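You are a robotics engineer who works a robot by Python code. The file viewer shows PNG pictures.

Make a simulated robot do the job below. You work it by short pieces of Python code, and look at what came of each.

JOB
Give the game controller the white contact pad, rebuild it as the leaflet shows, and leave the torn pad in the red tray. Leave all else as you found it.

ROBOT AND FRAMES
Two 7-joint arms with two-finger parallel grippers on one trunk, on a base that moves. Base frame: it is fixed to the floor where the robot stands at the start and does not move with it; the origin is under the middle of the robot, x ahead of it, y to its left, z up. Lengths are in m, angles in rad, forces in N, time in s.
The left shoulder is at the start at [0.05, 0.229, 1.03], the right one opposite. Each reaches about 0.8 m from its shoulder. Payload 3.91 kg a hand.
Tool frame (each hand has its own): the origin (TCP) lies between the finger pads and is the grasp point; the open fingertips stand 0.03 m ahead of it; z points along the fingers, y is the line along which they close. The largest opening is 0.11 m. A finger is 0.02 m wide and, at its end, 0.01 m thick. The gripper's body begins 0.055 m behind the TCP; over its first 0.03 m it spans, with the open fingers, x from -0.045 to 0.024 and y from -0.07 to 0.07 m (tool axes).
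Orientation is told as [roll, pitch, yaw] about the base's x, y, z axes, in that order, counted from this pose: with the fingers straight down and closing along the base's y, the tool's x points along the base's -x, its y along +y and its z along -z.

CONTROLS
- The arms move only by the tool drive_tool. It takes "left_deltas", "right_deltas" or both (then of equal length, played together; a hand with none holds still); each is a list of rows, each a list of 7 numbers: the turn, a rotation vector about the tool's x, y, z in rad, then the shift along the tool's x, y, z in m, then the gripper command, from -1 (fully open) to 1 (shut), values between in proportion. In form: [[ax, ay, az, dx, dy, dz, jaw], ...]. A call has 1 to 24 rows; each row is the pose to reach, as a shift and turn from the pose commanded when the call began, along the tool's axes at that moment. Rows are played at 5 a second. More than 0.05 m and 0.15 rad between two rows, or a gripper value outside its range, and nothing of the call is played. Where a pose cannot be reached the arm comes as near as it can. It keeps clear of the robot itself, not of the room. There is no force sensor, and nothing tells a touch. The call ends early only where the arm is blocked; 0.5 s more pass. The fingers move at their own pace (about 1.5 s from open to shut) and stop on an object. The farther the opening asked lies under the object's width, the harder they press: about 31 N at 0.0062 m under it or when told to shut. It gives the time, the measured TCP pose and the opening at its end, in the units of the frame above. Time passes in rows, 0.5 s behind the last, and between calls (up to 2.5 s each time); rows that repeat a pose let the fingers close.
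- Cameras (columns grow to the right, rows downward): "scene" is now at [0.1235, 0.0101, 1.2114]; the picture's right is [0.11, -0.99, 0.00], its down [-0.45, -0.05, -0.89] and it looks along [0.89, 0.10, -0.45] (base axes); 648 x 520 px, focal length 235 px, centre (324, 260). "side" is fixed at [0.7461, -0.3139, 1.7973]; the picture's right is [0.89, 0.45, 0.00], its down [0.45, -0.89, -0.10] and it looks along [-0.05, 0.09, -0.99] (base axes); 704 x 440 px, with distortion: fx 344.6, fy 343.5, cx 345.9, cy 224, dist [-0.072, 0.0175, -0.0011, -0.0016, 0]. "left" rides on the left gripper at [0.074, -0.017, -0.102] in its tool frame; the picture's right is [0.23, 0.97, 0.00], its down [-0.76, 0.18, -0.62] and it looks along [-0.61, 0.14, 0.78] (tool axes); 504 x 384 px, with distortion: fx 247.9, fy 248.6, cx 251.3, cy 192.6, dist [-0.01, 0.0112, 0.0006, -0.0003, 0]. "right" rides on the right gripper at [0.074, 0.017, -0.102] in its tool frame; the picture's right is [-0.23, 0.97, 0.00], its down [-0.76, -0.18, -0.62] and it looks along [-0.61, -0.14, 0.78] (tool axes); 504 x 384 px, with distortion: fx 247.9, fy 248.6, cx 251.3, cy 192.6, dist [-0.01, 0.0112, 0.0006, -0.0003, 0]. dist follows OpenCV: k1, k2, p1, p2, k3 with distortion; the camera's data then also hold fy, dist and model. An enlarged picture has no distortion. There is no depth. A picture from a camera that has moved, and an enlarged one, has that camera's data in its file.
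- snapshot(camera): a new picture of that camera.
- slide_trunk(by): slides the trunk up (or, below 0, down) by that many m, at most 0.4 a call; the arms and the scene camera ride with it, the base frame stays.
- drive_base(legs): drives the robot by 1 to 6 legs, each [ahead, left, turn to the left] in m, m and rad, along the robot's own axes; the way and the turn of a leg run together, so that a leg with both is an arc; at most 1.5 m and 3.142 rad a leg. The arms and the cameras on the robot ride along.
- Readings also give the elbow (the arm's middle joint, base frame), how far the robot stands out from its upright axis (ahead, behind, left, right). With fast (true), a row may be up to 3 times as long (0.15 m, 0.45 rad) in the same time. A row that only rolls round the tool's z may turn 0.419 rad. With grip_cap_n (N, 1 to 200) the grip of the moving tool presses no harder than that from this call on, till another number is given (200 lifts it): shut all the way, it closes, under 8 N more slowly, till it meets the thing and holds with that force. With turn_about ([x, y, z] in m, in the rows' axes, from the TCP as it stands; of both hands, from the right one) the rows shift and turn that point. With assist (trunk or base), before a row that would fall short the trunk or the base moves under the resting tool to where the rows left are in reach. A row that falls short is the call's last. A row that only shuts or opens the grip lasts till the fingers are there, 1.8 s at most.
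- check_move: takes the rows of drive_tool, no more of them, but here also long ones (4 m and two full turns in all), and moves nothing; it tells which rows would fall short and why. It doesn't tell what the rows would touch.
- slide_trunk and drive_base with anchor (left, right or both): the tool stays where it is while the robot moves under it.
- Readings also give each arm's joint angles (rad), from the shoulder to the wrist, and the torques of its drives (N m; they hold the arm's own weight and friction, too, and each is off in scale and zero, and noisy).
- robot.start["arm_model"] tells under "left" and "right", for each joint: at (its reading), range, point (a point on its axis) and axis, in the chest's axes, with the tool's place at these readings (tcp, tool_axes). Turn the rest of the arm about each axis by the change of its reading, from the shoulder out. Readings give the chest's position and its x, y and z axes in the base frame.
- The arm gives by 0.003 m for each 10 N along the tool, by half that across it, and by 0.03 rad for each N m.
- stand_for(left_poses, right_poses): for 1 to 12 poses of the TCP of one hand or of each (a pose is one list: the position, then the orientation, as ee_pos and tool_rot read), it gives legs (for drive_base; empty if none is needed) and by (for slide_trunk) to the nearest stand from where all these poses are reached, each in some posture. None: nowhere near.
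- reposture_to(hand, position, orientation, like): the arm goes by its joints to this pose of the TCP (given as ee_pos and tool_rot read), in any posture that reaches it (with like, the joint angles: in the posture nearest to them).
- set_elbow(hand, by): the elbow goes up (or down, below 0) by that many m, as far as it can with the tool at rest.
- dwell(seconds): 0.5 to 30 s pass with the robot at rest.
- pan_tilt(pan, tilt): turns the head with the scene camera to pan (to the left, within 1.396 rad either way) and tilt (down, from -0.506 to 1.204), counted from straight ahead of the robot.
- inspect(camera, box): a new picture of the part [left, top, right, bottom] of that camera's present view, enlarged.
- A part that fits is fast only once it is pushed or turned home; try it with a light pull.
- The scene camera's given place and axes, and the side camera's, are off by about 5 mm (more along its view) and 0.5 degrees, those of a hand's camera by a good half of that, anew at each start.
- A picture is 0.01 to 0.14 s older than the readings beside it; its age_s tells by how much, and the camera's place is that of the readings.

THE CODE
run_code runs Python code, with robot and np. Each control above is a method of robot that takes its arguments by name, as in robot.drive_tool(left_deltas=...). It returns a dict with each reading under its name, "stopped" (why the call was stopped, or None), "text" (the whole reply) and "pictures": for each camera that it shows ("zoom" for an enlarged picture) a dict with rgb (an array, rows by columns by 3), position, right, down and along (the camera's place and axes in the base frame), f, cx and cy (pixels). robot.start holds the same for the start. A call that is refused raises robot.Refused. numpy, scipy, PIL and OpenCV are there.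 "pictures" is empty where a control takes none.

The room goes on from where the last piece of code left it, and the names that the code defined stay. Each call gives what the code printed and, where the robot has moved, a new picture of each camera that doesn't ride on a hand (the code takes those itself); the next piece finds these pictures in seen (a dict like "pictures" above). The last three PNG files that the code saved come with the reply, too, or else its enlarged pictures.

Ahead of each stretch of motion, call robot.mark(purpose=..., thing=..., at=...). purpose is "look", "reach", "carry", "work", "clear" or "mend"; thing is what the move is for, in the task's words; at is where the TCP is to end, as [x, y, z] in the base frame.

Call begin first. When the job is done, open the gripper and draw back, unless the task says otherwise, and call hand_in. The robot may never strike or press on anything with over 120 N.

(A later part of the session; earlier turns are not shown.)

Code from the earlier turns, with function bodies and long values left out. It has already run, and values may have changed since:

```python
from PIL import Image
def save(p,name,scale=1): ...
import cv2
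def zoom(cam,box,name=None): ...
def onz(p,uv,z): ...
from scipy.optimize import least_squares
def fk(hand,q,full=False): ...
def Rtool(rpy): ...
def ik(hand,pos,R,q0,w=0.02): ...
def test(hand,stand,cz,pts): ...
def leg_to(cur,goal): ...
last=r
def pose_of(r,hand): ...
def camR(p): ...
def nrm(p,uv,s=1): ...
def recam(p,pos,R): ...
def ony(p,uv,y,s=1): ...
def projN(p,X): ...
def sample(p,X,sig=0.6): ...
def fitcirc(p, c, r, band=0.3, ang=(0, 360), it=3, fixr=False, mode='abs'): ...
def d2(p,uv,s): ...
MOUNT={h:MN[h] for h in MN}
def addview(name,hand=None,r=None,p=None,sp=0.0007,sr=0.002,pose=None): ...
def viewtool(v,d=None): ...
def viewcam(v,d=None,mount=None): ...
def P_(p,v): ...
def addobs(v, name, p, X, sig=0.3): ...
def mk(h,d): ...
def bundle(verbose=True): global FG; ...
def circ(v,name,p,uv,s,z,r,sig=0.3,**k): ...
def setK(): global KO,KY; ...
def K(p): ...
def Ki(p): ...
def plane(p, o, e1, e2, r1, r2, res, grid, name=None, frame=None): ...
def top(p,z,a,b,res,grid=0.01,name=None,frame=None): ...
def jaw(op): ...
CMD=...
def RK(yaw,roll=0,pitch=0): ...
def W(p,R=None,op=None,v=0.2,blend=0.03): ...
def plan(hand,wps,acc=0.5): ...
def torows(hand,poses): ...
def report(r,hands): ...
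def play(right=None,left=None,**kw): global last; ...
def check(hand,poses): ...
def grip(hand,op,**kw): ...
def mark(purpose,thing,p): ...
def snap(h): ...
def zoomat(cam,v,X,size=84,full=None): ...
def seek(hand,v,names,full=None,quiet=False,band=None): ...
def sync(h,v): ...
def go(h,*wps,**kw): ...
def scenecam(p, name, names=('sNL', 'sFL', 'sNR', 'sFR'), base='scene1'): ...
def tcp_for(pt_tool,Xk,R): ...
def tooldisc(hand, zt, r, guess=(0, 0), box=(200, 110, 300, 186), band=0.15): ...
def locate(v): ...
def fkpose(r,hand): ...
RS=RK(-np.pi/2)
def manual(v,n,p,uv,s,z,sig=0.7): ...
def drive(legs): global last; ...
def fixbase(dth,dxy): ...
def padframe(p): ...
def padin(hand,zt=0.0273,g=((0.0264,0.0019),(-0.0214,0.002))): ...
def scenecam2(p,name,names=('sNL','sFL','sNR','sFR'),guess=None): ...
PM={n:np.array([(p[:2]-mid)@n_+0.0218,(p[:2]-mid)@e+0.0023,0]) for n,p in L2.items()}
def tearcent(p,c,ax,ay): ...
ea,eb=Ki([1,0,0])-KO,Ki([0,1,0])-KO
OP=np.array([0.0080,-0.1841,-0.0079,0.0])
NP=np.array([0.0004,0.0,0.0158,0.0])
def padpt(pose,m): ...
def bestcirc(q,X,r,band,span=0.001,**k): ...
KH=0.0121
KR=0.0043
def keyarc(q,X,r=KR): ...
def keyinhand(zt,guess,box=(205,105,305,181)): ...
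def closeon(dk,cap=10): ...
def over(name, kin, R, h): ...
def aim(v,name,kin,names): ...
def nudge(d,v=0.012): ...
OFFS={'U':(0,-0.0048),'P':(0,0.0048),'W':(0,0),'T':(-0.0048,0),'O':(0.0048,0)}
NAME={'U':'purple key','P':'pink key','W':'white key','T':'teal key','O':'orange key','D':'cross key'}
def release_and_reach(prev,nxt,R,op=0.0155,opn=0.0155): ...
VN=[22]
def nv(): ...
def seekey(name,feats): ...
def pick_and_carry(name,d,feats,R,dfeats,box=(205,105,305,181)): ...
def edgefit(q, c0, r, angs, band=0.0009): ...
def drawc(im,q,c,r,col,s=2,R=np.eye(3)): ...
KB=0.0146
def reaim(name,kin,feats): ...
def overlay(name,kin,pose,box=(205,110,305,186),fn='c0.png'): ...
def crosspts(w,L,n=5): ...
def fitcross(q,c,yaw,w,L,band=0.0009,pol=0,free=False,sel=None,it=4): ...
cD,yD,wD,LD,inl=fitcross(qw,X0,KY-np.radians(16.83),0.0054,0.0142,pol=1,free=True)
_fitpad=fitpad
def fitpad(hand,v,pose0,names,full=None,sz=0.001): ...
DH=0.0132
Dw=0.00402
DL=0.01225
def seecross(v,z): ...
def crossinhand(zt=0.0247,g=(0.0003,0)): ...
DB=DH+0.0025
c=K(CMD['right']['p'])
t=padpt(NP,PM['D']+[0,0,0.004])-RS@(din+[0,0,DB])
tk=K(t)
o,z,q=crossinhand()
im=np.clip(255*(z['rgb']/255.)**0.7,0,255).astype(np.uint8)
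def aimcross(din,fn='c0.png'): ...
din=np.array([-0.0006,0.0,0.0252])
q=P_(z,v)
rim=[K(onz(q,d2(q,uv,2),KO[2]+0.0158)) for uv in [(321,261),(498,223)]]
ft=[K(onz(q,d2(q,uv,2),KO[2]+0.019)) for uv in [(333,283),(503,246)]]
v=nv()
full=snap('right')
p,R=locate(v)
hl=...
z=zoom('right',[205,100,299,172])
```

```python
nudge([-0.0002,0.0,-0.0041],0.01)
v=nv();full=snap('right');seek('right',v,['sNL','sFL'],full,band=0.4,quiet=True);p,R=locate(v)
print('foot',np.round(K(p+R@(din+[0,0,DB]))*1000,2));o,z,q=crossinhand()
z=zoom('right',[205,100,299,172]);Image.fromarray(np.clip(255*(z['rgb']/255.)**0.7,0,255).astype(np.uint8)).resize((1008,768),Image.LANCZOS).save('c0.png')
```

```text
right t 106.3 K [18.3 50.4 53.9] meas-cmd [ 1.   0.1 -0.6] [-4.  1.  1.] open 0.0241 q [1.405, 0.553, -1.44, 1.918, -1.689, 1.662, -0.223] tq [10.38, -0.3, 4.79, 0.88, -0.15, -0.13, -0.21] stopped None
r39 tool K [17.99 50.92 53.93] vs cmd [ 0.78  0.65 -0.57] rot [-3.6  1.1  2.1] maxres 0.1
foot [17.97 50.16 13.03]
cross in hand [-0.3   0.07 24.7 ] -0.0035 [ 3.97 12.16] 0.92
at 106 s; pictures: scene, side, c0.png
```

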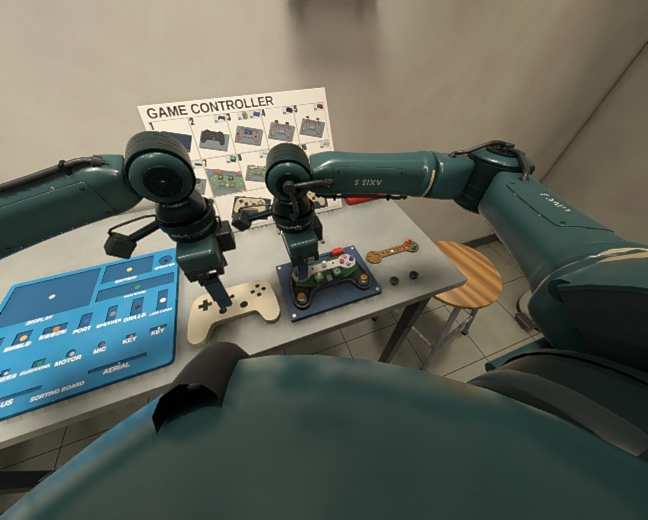

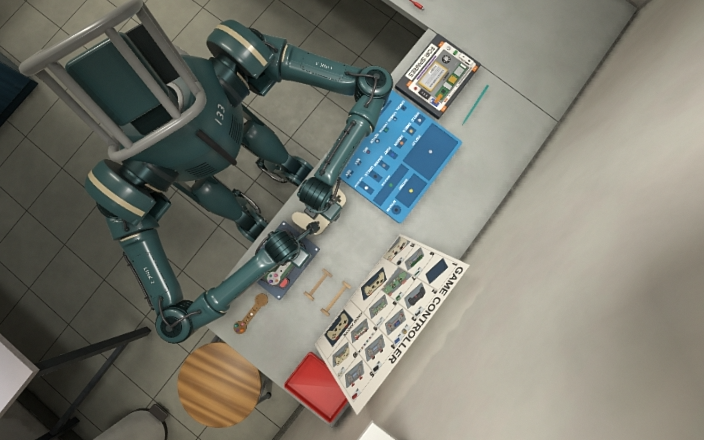

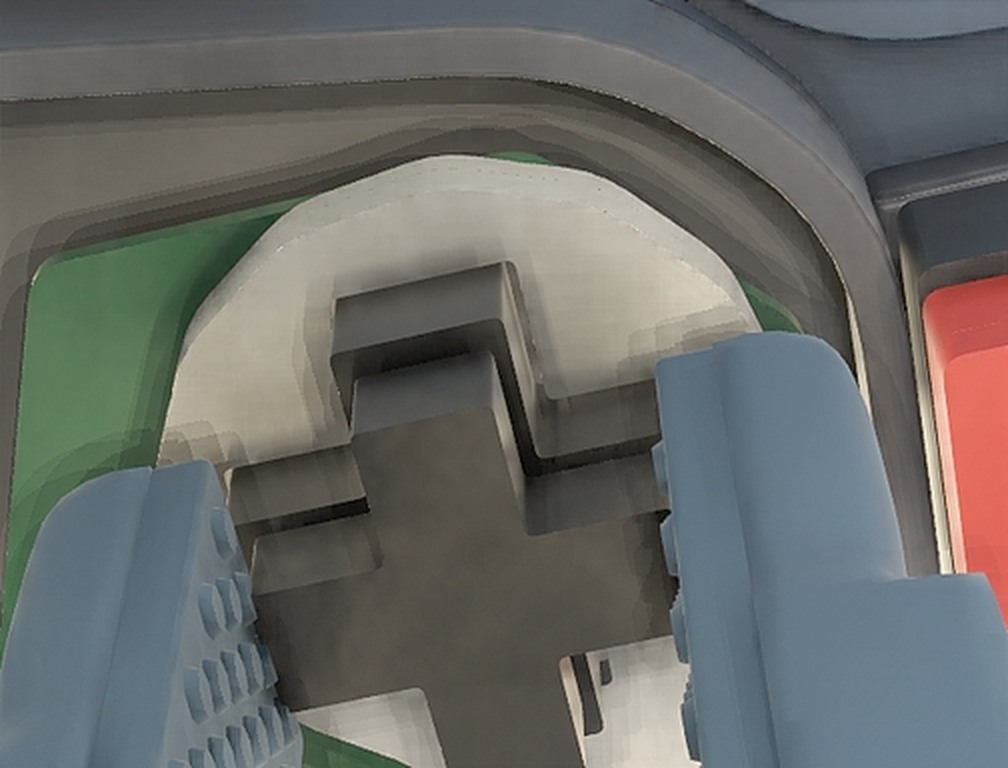

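```python
def fitpad(hand,v,pose0,names,full=None,sz=0.001):
    full=full or snap(hand);cam=viewcam(v)[0]
    _,ob=_fitpad(hand,v,pose0,names,full,sz);ob=list(ob.items())
    while True:
        def f(x):
            r=[(x-pose0)/[0.003,0.003,sz,0.01]]
            for n,c in ob:
                X=padpt(x,PM[n]);Y=cam+(c-cam)*(X[2]-cam[2])/(c[2]-cam[2]);r.append((Y-X)[:2]/0.00007)
            return np.concatenate(r)
        s=least_squares(f,pose0,x_scale=1e-3,loss='cauchy',f_scale=2.0);res=np.linalg.norm(s.fun[4:].reshape(-1,2),axis=1)*0.07
        if len(ob)>2 and res.max()>0.22: ob.pop(int(res.argmax()))
        else: break
    print('   ->',np.round(s.x*1000,2),[n for n,c in ob],np.round(res,2))
    assert abs(s.x[2]-pose0[2])<0.0025 and len(ob)>=2
    return s.x,dict(ob)
R0K=RK(0);OP[:]=[0.0082,-0.1842,-0.008,0.005]
c=K(CMD['right']['p']);mark('clear','cross key',Ki([c[0],c[1],0.085]));grip('right',0.031)
t=K(padpt(OP,PM['T']+[*OFFS['T'],0.0379]));mark('reach','teal key',Ki(t))
go('right',W(Ki([c[0],c[1],c[2]+0.009]),v=0.05,blend=0),W(Ki([c[0],c[1],0.086]),v=0.12,blend=0.008),W(Ki([t[0],t[1],0.075]),R0K,0.0155,blend=0.022),W(Ki([t[0],t[1],t[2]+0.010]),v=0.1))
save(snap('right'),'c2.png',2)
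d,z,pose,inl=seekey('T',['W','tA','tC','hR','hL']);save(z,'c0.png',2)
save(zoom('scene',[274,226,434,336]),'c1.png',1.8)
```

```text
right t 106.8 K [18.1 49.9 53.8] meas-cmd [ 0.9 -0.3 -0.7] [-4.  1.  1.] open 0.0312 q [1.405, 0.553, -1.44, 1.92, -1.689, 1.662, -0.225] tq [10.55, -0.76, 5.23, 1.31, -0.09, -0.08, -0.2] stopped None
right t 110.6 K [   9.4 -235.4   41.2] meas-cmd [-0.9  0.5  1.3] [3. 3. 1.] open 0.0155 q [1.335, 1.34, -1.408, 1.934, -1.642, 1.529, -2.552] tq [7.21, 2.29, 5.49, 0.94, -0.12, -0.18, -0.19] stopped None
r40 pad [   8.29 -183.26   -7.71    5.29] ['W', 'tA', 'tC', 'hR', 'hL'] res mm [ 0.01 -0.06 -0.05  0.1   0.06  0.05  0.02 -0.06 -0.04 -0.02]
   -> [   8.28 -183.27   -7.7     5.41] ['W', 'tA', 'tC', 'hR', 'hL'] [0.05 0.12 0.08 0.06 0.05]
T in pocket [0.2  0.07] 0.99 move needed [  1.16   0.53 -11.  ]
at 111 s; pictures: scene, side, c2.png, c0.png, c1.png
```

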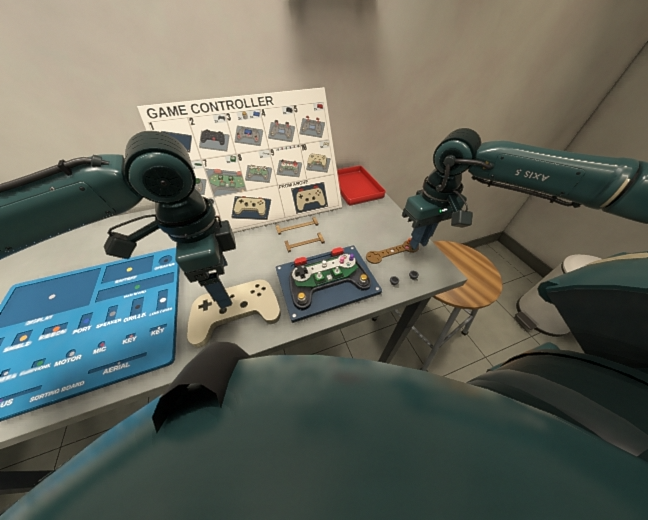

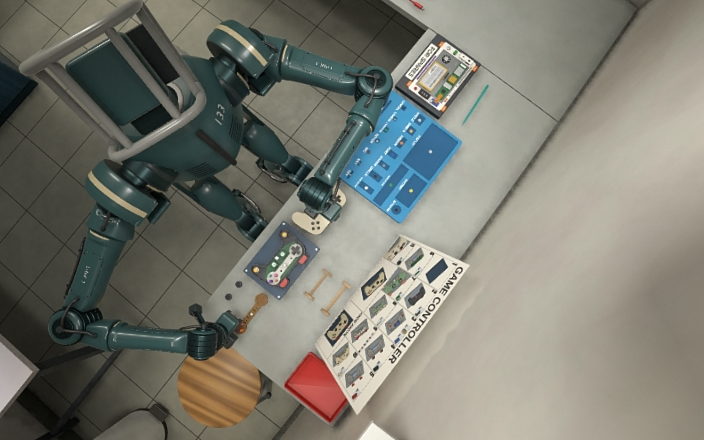

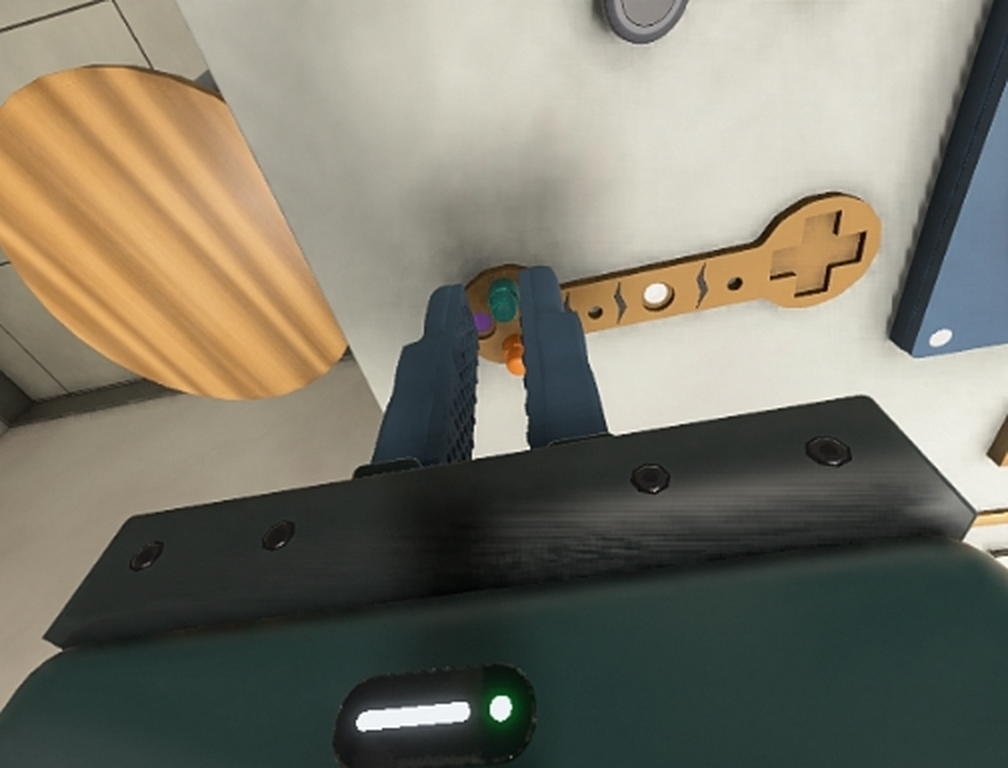

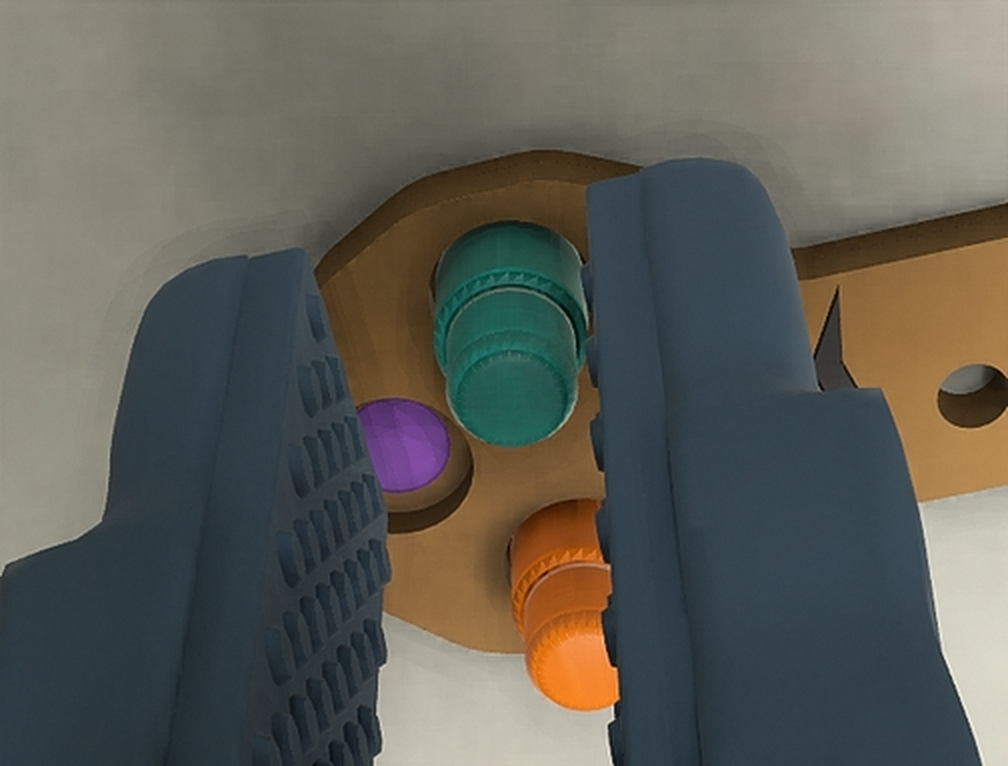

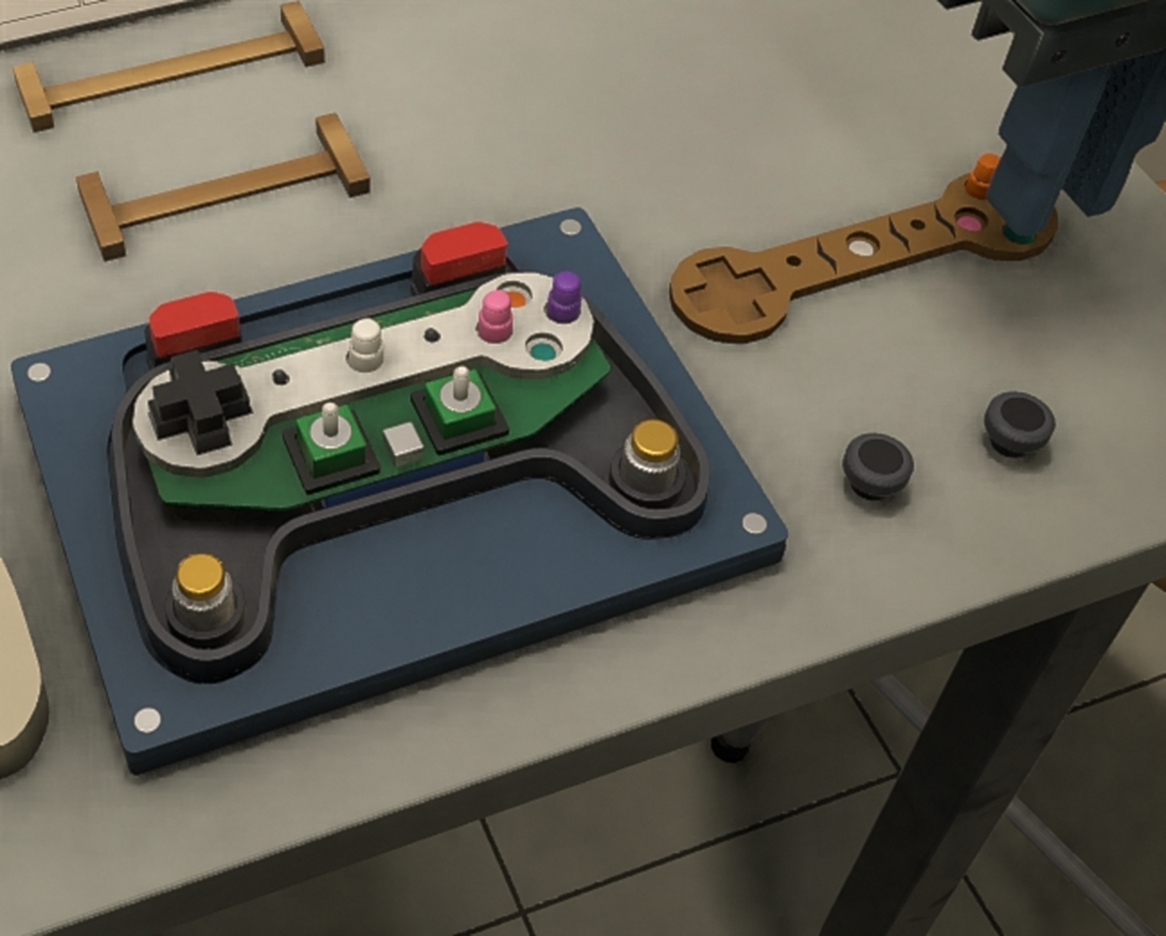

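```python
def keyx(zt,x0):
    z=zoom('right',[205,108,305,184]);q=recam(z,*MOUNT['right'])
    x,inl=edgefit(q,np.array([x0,0,zt]),KR,(185,250) if x0<0 else (150,240));print('key x',round(x*1000,2),inl);return np.array([x,0,zt]),z,q
def pick2(name,d,feats,R):
    nudge(d,0.03)
    d2_,z,pose,inl=seekey(name,feats)
    assert np.abs(d2_).max()<0.002 and inl>0.6
    zt=0.0379-d2_[2]-KH;p,Rv=viewtool(f'r{VN[0]}');x0=(Rv.T@(Ki([d2_[0]-OFFS[name][0],d2_[1]-OFFS[name][1],0])-KO))[0]
    if abs(d2_[1])>0.0006: closeon((0,d2_[1]*1.1))
    else: grip('right',0.0,grip_cap_n=10)
    assert 0.0066<last['right_opening']<0.0086
    kin,z,q=keyx(zt,x0);print('zt',zt,'x0',x0);assert abs(kin[0]-x0)<0.0009
    c=K(CMD['right']['p']);t=over(name,kin,R,0.0035);tk=K(t)
    mark('carry',NAME[name],t-[0,0,0.006])
    go('right',W(Ki([c[0],c[1],c[2]+0.006]),v=0.025,blend=0),W(Ki([c[0],c[1],0.084]),v=0.12,blend=0.025),W(Ki([tk[0],tk[1],0.092]),blend=0.012),W(t+[0,0,0.010],v=0.08,blend=0),W(t,v=0.04))
    kin,z,q=keyx(zt,kin[0]);print('foot edge',edgefit(q,kin+[0,0,KB],0.0051,(-60,0) if x0<0 else (-60,30)))
    return kin
def aim2(name,kin,screws=('sNR','sFL','sFR')):
    v=nv();full=snap('right');seek('right',v,screws,full,band=0.4,quiet=True);p,R=locate(v)
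    pose,ob=fitpad('right',v,np.array([0.0005,-0.0019,0.0158,0]),['hR','hL'],full,sz=0.0002)
    err=K(p+R@(kin+[0,0,KB]))-K(padpt(pose,PM[name]));print('foot rel. to pocket',np.round(err*1000,2));overlay(name,kin,pose);return err,pose
NP[:]=[0.0002,-0.002,0.0162,0]
kin=pick2('T',d,['W','tA','tC','hR','hL'],R0K)
save(snap('right'),'c1.png',2)
err,pose=aim2('T',kin,('sNR','sFL'))
```

```text
right t 111.3 K [  10.9 -236.8   28.8] meas-cmd [-0.5 -1.5 -0.1] [2. 1. 1.] open 0.0155 q [1.314, 1.332, -1.419, 1.923, -1.66, 1.501, -2.552] tq [6.84, 1.72, 4.92, 1.07, -0.12, -0.13, -0.18] stopped None
r41 pad [   7.77 -185.01   -8.8     5.43] ['W', 'tA', 'tC', 'hR', 'hL'] res mm [-0.   -0.06 -0.03  0.1   0.06  0.04  0.02 -0.05 -0.04 -0.02]
   -> [   7.73 -185.04   -8.74    5.54] ['W', 'tA', 'tC', 'hR', 'hL'] [0.05 0.12 0.07 0.04 0.05]
T in pocket [0.35 0.08] 0.96 move needed [-0.73  0.22  0.36]
right t 112.3 K [  10.9 -236.8   28.7] meas-cmd [-0.5 -1.5 -0.2] [2. 1. 1.] open 0.0072 q [1.314, 1.332, -1.419, 1.923, -1.66, 1.501, -2.552] tq [7.07, 2.03, 5.43, 1.06, -0.11, -0.12, -0.19] stopped None
key x -4.3 0.7
zt 0.025442336115091044 x0 -0.004066392146280135
right t 115.0 K [  2.5 -54.6  58.6] meas-cmd [-0.  -1.  -1.1] [3. 3. 1.] open 0.0072 q [1.4, 0.906, -1.417, 2.079, -1.649, 1.639, -1.979] tq [9.23, 0.29, 5.3, 1.03, -0.16, -0.18, -0.2] stopped None
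key x -4.33 0.86
foot edge (np.float64(-0.004036419624854392), 0.78)
r42 tool K [  3.32 -54.63  58.66] vs cmd [ 0.82 -0.97 -1.08] rot [2.6 2.1 0. ] maxres 0.1
r42 pad [ 0.33 -2.4  15.53  3.85] ['hR', 'hL'] res mm [ 0.01  0.05 -0.01 -0.05]
   -> [ 0.27 -2.43 15.62  3.86] ['hR', 'hL'] [0.07 0.07]
foot rel. to pocket [ 0.48 -0.49  2.98]
at 115 s; pictures: scene, side, c1.png, c0.png
```

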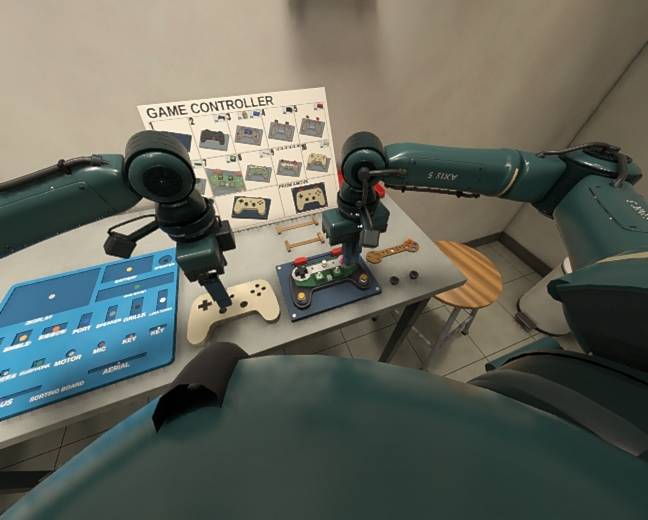

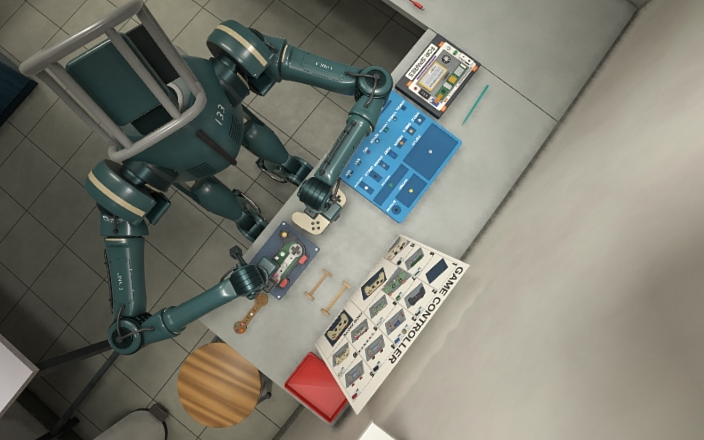

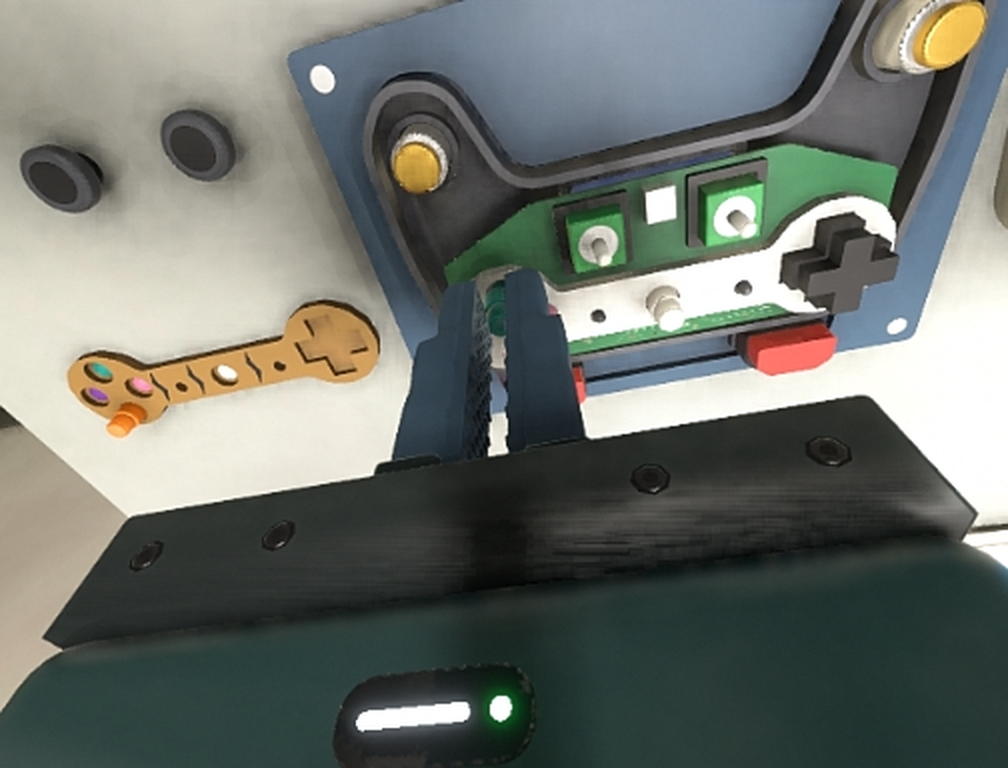

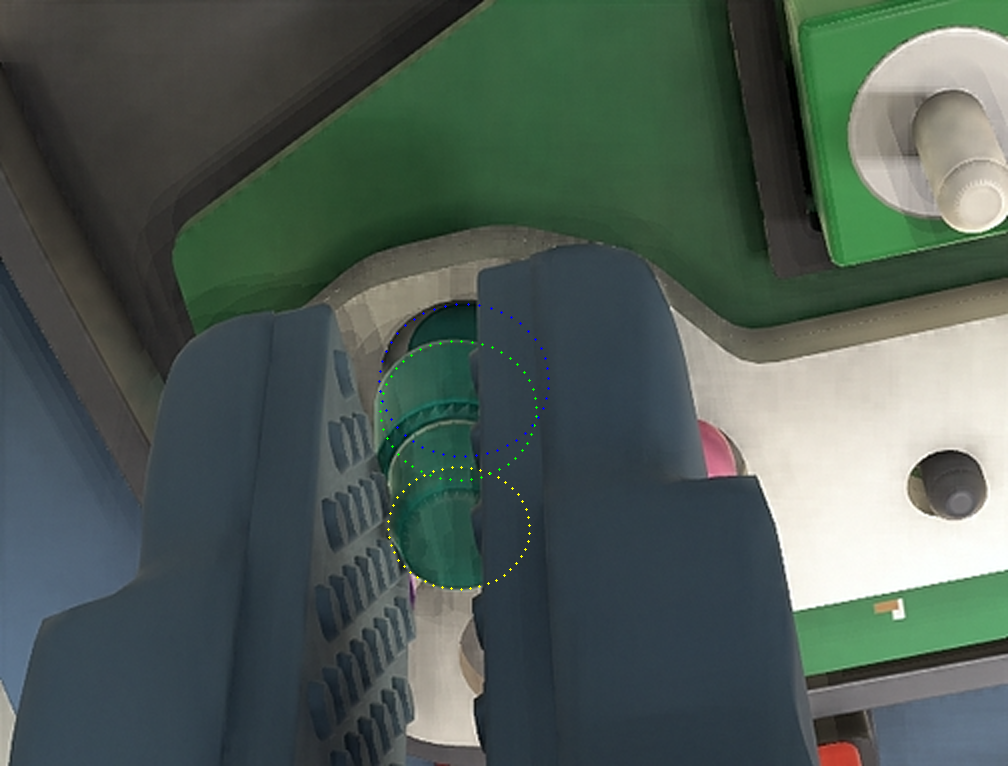

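```python
kin[0]=-0.0042
nudge([-0.0007,0.0006,-0.0018])
err,pose=aim2('T',kin,('sNR','sFL'))
v=f'r{VN[0]}';z=zoom('right',[215,115,299,179]);q=P_(z,v)
def rimfit(q,X,a0,a1):
    o=fitcirc(q,X,0.0056,band=0.1,ang=(a0+np.degrees(KY),a1+np.degrees(KY)),fixr=True,mode='up');print('rim vs model',np.round((K(o[0])-K(X))*1000,2),o[3]);return o[0]
rimfit(q,padpt(pose,PM['T']),170,245);
```

```text
right t 115.6 K [  1.6 -54.   57.8] meas-cmd [-0.2 -0.9 -0.1] [2. 1. 1.] open 0.0072 q [1.398, 0.906, -1.419, 2.086, -1.653, 1.637, -1.974] tq [8.74, 0.4, 4.6, 1.41, -0.19, -0.14, -0.11] stopped None
r43 tool K [  2.09 -53.9   57.65] vs cmd [ 0.29 -0.84 -0.3 ] rot [2.1 0.4 0.2] maxres 0.0
r43 pad [ 0.28 -2.31 15.76  2.51] ['hR', 'hL'] res mm [ 0.    0.01 -0.   -0.01]
   -> [ 0.27 -2.31 15.77  2.45] ['hR', 'hL'] [0.01 0.01]
foot rel. to pocket [-0.73  0.14  1.83]
rim vs model [-0.3   0.15  0.  ] 0.9444444444444444
at 116 s; pictures: scene, side, c0.png
```

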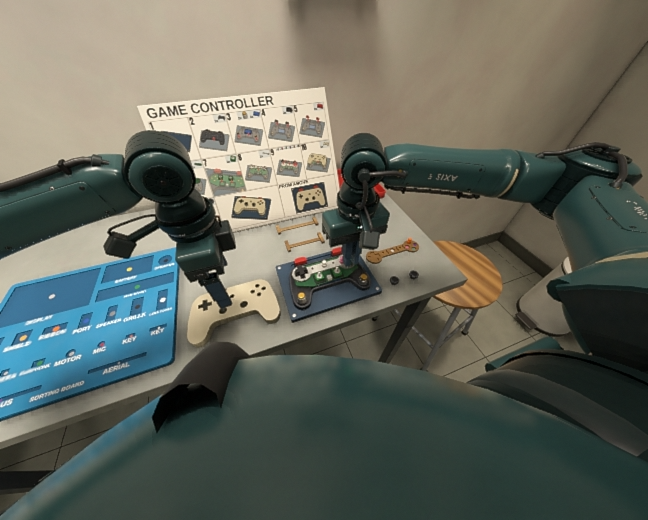

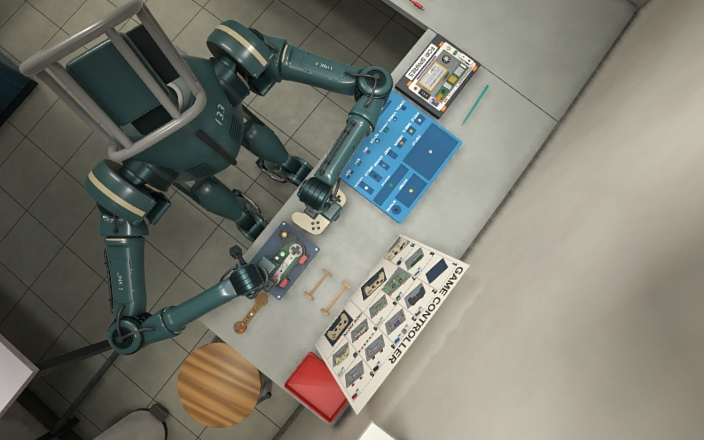

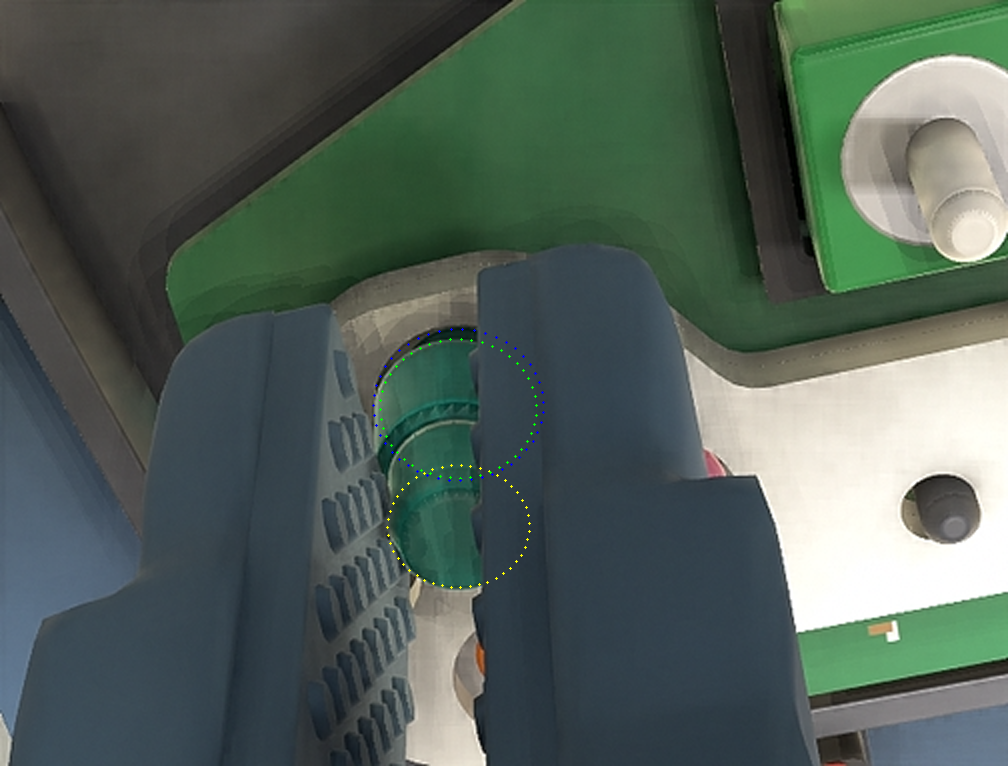

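```python
p=CMD['right']['p']
go('right',W(p+Ki([0.0005,0,-0.0009])-KO,v=0.006,blend=0),W(p+Ki([0.0005,0,-0.0050])-KO,v=0.01))
err,pose=aim2('T',kin,('sNR','sFL'));keyx(kin[2],kin[0]);
```

```text
right t 116.4 K [  2.3 -53.3  53.1] meas-cmd [ 0.  -0.3  0.2] [2. 1. 1.] open 0.0072 q [1.389, 0.902, -1.424, 2.079, -1.665, 1.628, -1.977] tq [8.55, 0.3, 4.51, 0.74, -0.43, -0.27, -0.22] stopped None
r44 tool K [  3.12 -53.15  52.95] vs cmd [ 0.82 -0.09  0.01] rot [2.1 0.3 0.6] maxres 0.0
r44 pad [ 0.24 -2.17 15.75  9.94] ['hR', 'hL'] res mm [ 0.01  0.01 -0.01 -0.01]
   -> [ 0.23 -2.17 15.76  9.81] ['hR', 'hL'] [0.01 0.02]
foot rel. to pocket [-0.05  0.7  -2.86]
key x -4.38 0.84
at 116 s; pictures: scene, side, c0.png
```

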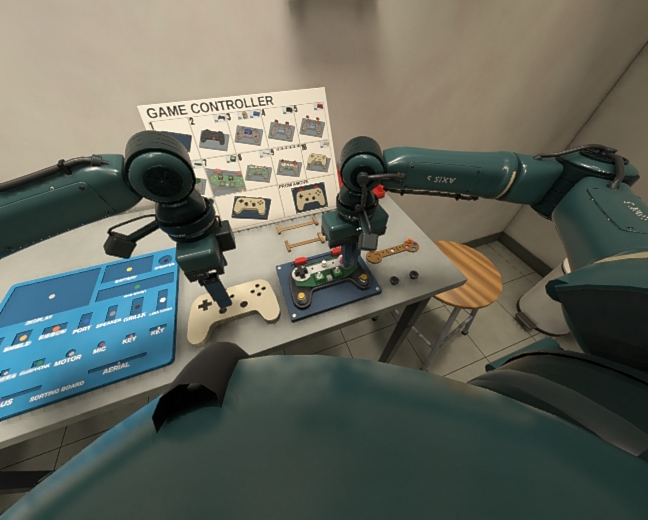

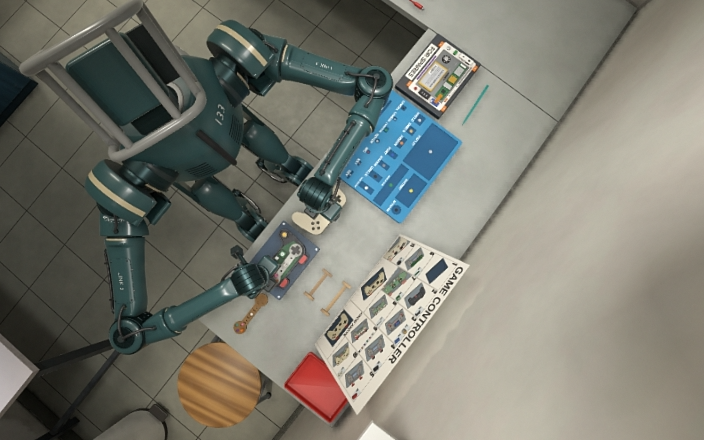

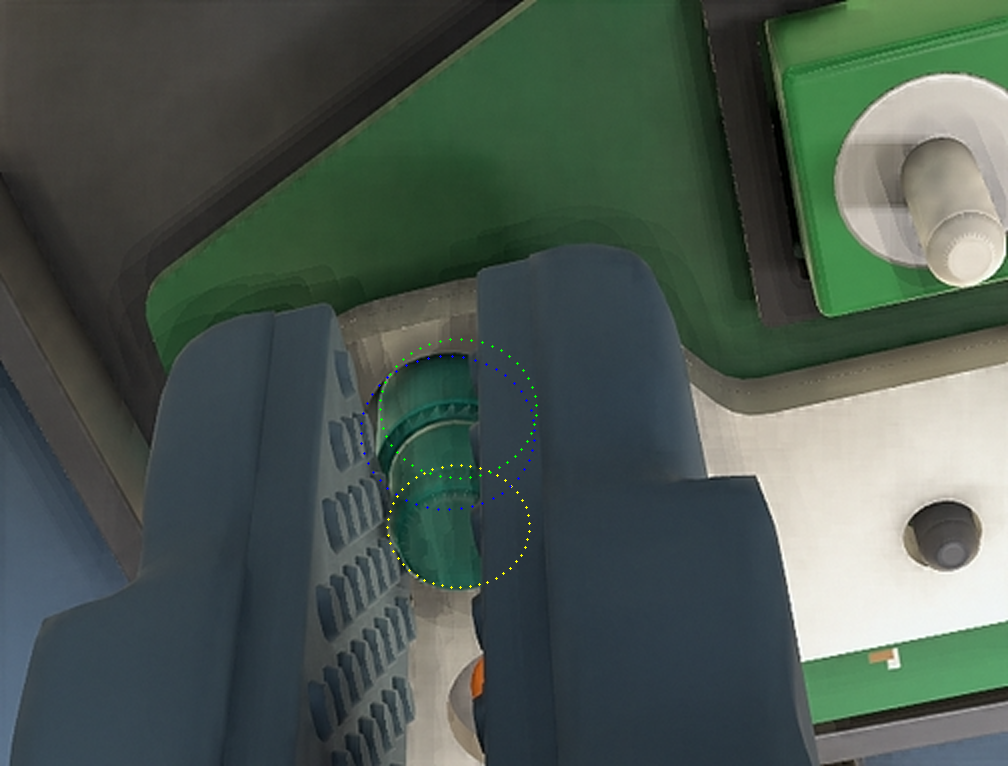

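```python
OP[:]=[0.0085,-0.1838,-0.0082,0.005]
release_and_reach('T','O',R0K)
d,z,pose,inl=seekey('O',['W','tA','tC','hR','hL','T']);save(z,'c0.png',2)
save(zoom('scene',[274,226,434,336]),'c1.png',1.8)
```

```text
right t 117.0 K [  3.4 -52.7  51.9] meas-cmd [ 1.1  0.3 -1. ] [2. 1. 1.] open 0.0154 q [1.388, 0.902, -1.426, 2.079, -1.667, 1.627, -1.977] tq [8.98, 0.55, 4.92, 1.09, -0.07, -0.17, -0.22] stopped None
right t 119.5 K [  43.4 -235.9   39.4] meas-cmd [ 0.6 -0.6 -0.3] [2. 1. 1.] open 0.0154 q [1.319, 1.241, -1.382, 1.803, -1.658, 1.543, -2.588] tq [8.02, 2.34, 5.22, 1.15, -0.2, -0.2, -0.16] stopped None
r45 pad [   9.3  -184.59   -9.74    6.3 ] ['W', 'tA', 'tC', 'hR', 'hL', 'T'] res mm [-0.01 -0.07 -0.09  0.07  0.03  0.06  0.02 -0.12  0.01  0.01  0.05  0.05]
   -> [   9.31 -184.58   -9.76    6.34] ['W', 'tA', 'tC', 'hR', 'hL', 'T'] [0.08 0.11 0.06 0.13 0.   0.06]
O in pocket [-0.02 -0.  ] 1.0 move needed [  0.21  -0.17 -11.27]
at 119 s; pictures: scene, side, c0.png, c1.png
```

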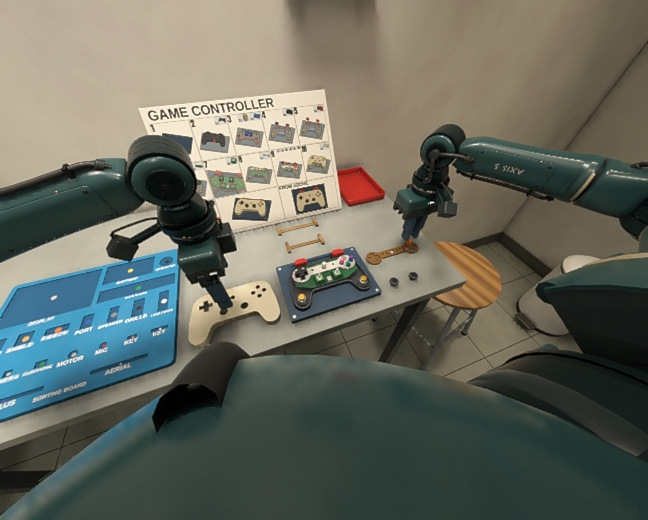

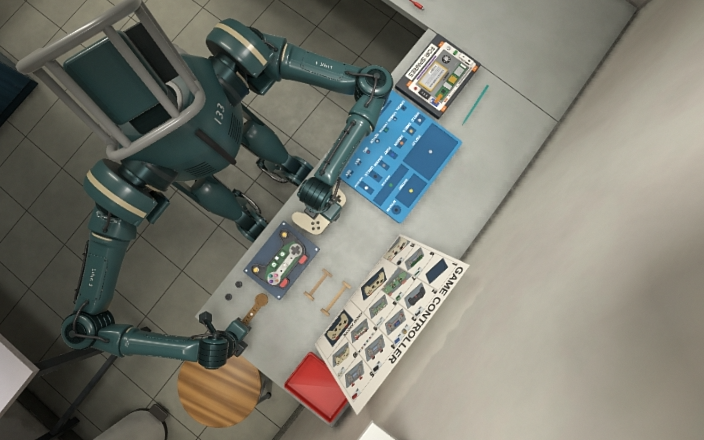

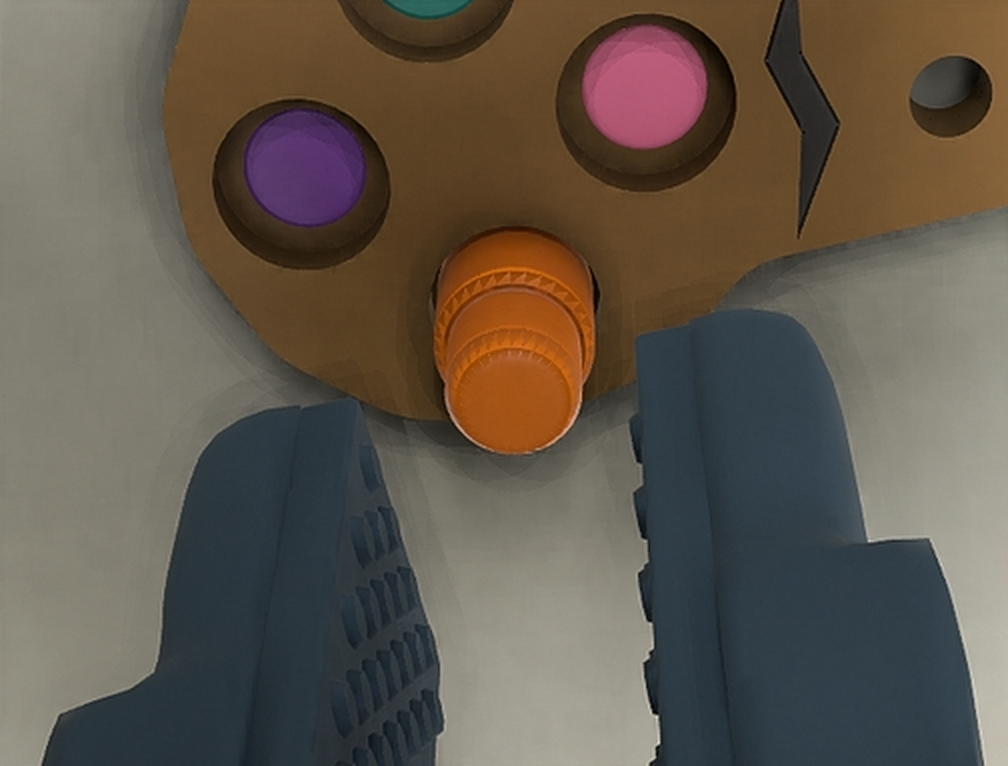

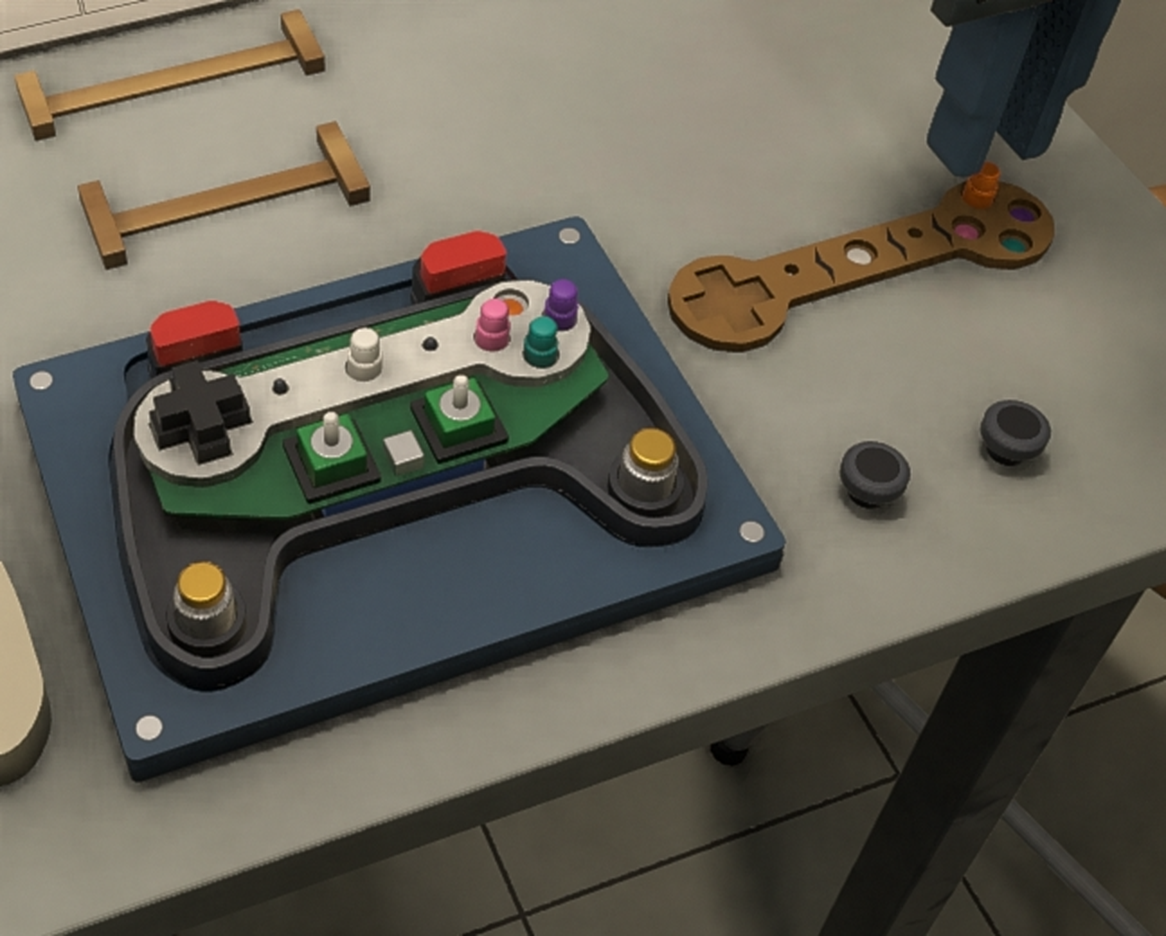

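```python
OP[2]=-0.0088;NP[:]=[-0.0001,-0.0014,0.0162,0.008]
kin=pick2('O',d,['W','tA','tC','hR','hL','T','P','U'],R0K)
err,pose=aim2('O',kin,('sNR','sFL'))
v=f'r{VN[0]}';z=zoom('right',[215,105,299,169]);q=P_(z,v);rimfit(q,padpt(pose,PM['O']),130,235);
```

```text
right t 120.4 K [  43.1 -237.4   27.6] meas-cmd [ 0.1 -1.9 -0.8] [2. 1. 1.] open 0.0154 q [1.297, 1.239, -1.391, 1.798, -1.674, 1.513, -2.59] tq [8.17, 1.89, 5.75, 0.91, -0.15, -0.19, -0.16] stopped None
r46 pad [   8.84 -185.69   -9.69    6.62] ['W', 'tA', 'tC', 'hR', 'hL', 'T', 'P', 'U'] res mm [-0.03 -0.07 -0.07  0.05  0.04  0.06  0.02 -0.14  0.    0.03  0.02  0.01 -0.    0.01  0.01  0.06]
   -> [   8.84 -185.68   -9.69    6.67] ['W', 'tA', 'tC', 'hR', 'hL', 'T', 'P', 'U'] [0.09 0.08 0.07 0.16 0.02 0.02 0.01 0.05]
O in pocket [ 0.04 -0.03] 1.0 move needed [0.14 0.2  0.61]
right t 121.4 K [  44.  -235.6   28.2] meas-cmd [ 1.  -0.1 -0.2] [2. 1. 1.] open 0.0074 q [1.297, 1.236, -1.391, 1.796, -1.674, 1.515, -2.588] tq [8.21, 1.58, 5.45, 0.75, -0.08, -0.1, -0.17] stopped None
key x 5.08 0.98
zt 0.02519081967334344 x0 0.004659391802844454
right t 124.2 K [ 35.5 -53.2  58.8] meas-cmd [ 0.9 -0.4 -0.7] [1. 1. 1.] open 0.0074 q [1.391, 0.846, -1.401, 1.953, -1.667, 1.648, -2.049] tq [9.73, 1.04, 5.35, 1.85, -0.03, -0.15, -0.22] stopped None
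key x 5.07 0.82
foot edge (np.float64(0.0052371713279474085), 1.0)
sNR out
r47 tool K [ 34.59 -52.14  58.96] vs cmd [-0.01  0.68 -0.53] rot [1.8 1.  1.9] maxres 0.1
r47 pad [ 0.45 -2.2  16.08  8.55] ['hR', 'hL'] res mm [-0.01 -0.05  0.01  0.05]
   -> [ 0.5  -2.17 15.98  8.32] ['hR', 'hL'] [0.07 0.07]
foot rel. to pocket [-0.66  1.49  3.2 ]
rim vs model [-0.17  0.25  0.  ] 1.0
at 124 s; pictures: scene, side, c0.png
```

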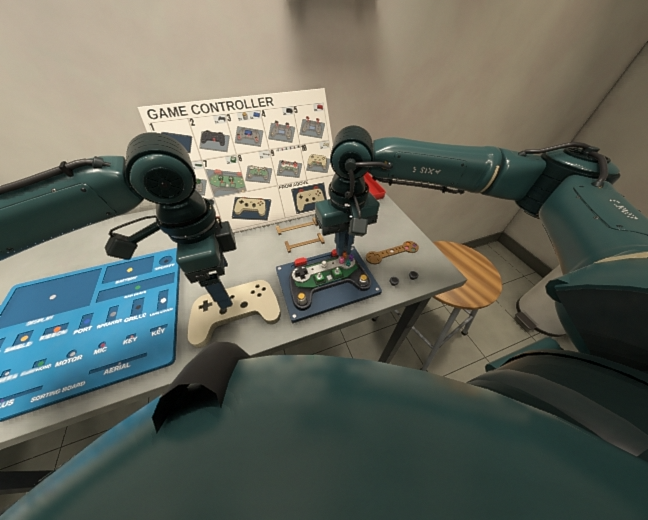

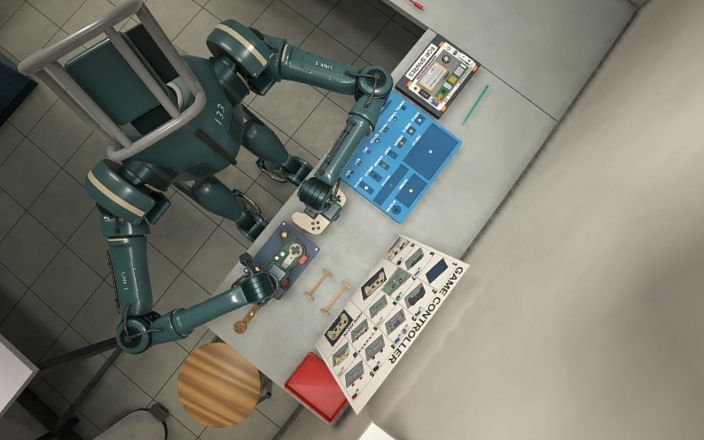

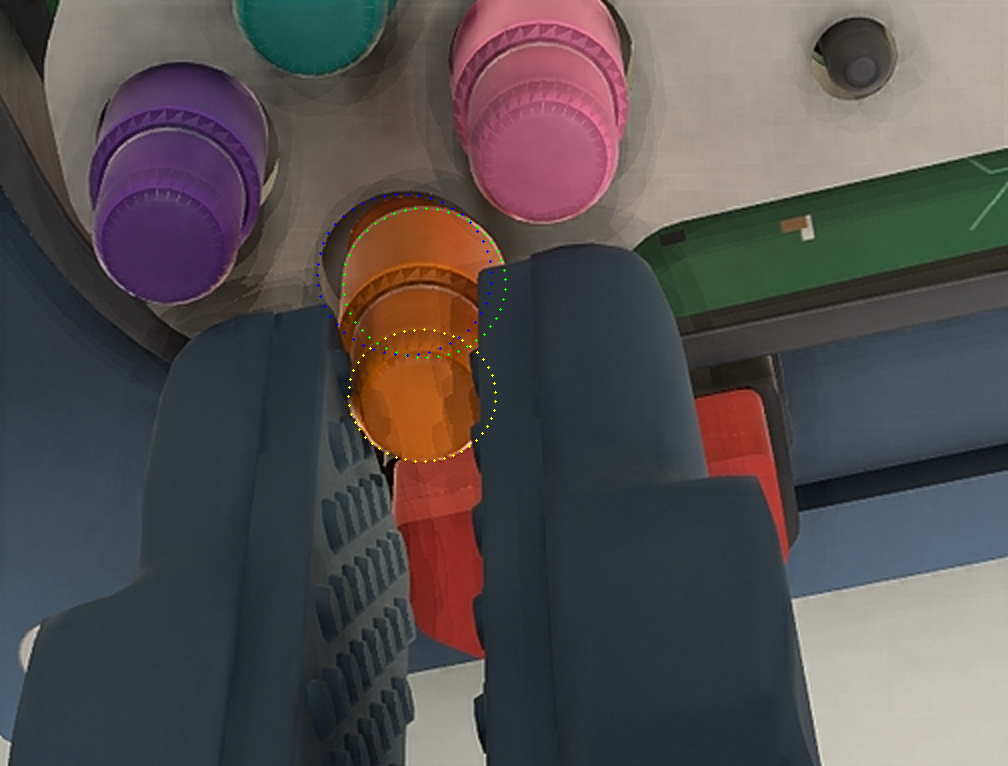

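```python
print(CMD['right'])
print(K(CMD['right']['p']) if isinstance(CMD['right'],dict) else None)
```

```text
{'p': array([ 0.5991, -0.466 ,  0.8231]), 'R': array([[-0.9822,  0.1876,  0.    ],
       [ 0.1876,  0.9822,  0.    ],
       [ 0.    ,  0.    , -1.    ]]), 'op': 0.0}
[ 0.0346 -0.0528  0.0595]
at 124 s; pictures: none, as the robot has not moved
```

```python
mark('carry','orange key',CMD['right']['p']+Ki([0.0006,-0.0013,-0.006])-KO)
nudge([0.0006,-0.0013,-0.0016])
err,pose=aim2('O',kin,('sNR','sFL'))
z=zoom('right',[215,105,299,169]);rimfit(P_(z,f'r{VN[0]}'),padpt(pose,PM['O']),130,235)
```

```text
right t 124.7 K [ 33.9 -53.8  58.7] meas-cmd [-1.3  0.3  0.8] [2. 1. 1.] open 0.0074 q [1.389, 0.85, -1.401, 1.953, -1.669, 1.646, -2.054] tq [9.7, 0.73, 5.24, 1.76, -0.12, -0.22, -0.29] stopped None
sNR out
r48 tool K [ 34.51 -54.31  58.73] vs cmd [-0.69 -0.18  0.84] rot [ 1.9  0.4 -0.1] maxres 0.1
r48 pad [ 0.07 -2.46 16.29  7.36] ['hR', 'hL'] res mm [-0.01 -0.09  0.01  0.09]
   -> [ 0.16 -2.39 16.07  6.79] ['hR', 'hL'] [0.14 0.13]
foot rel. to pocket [-0.29 -0.39  2.88]
rim vs model [-0.13  0.05  0.  ] 1.0
at 125 s; pictures: scene, side, c0.png
```

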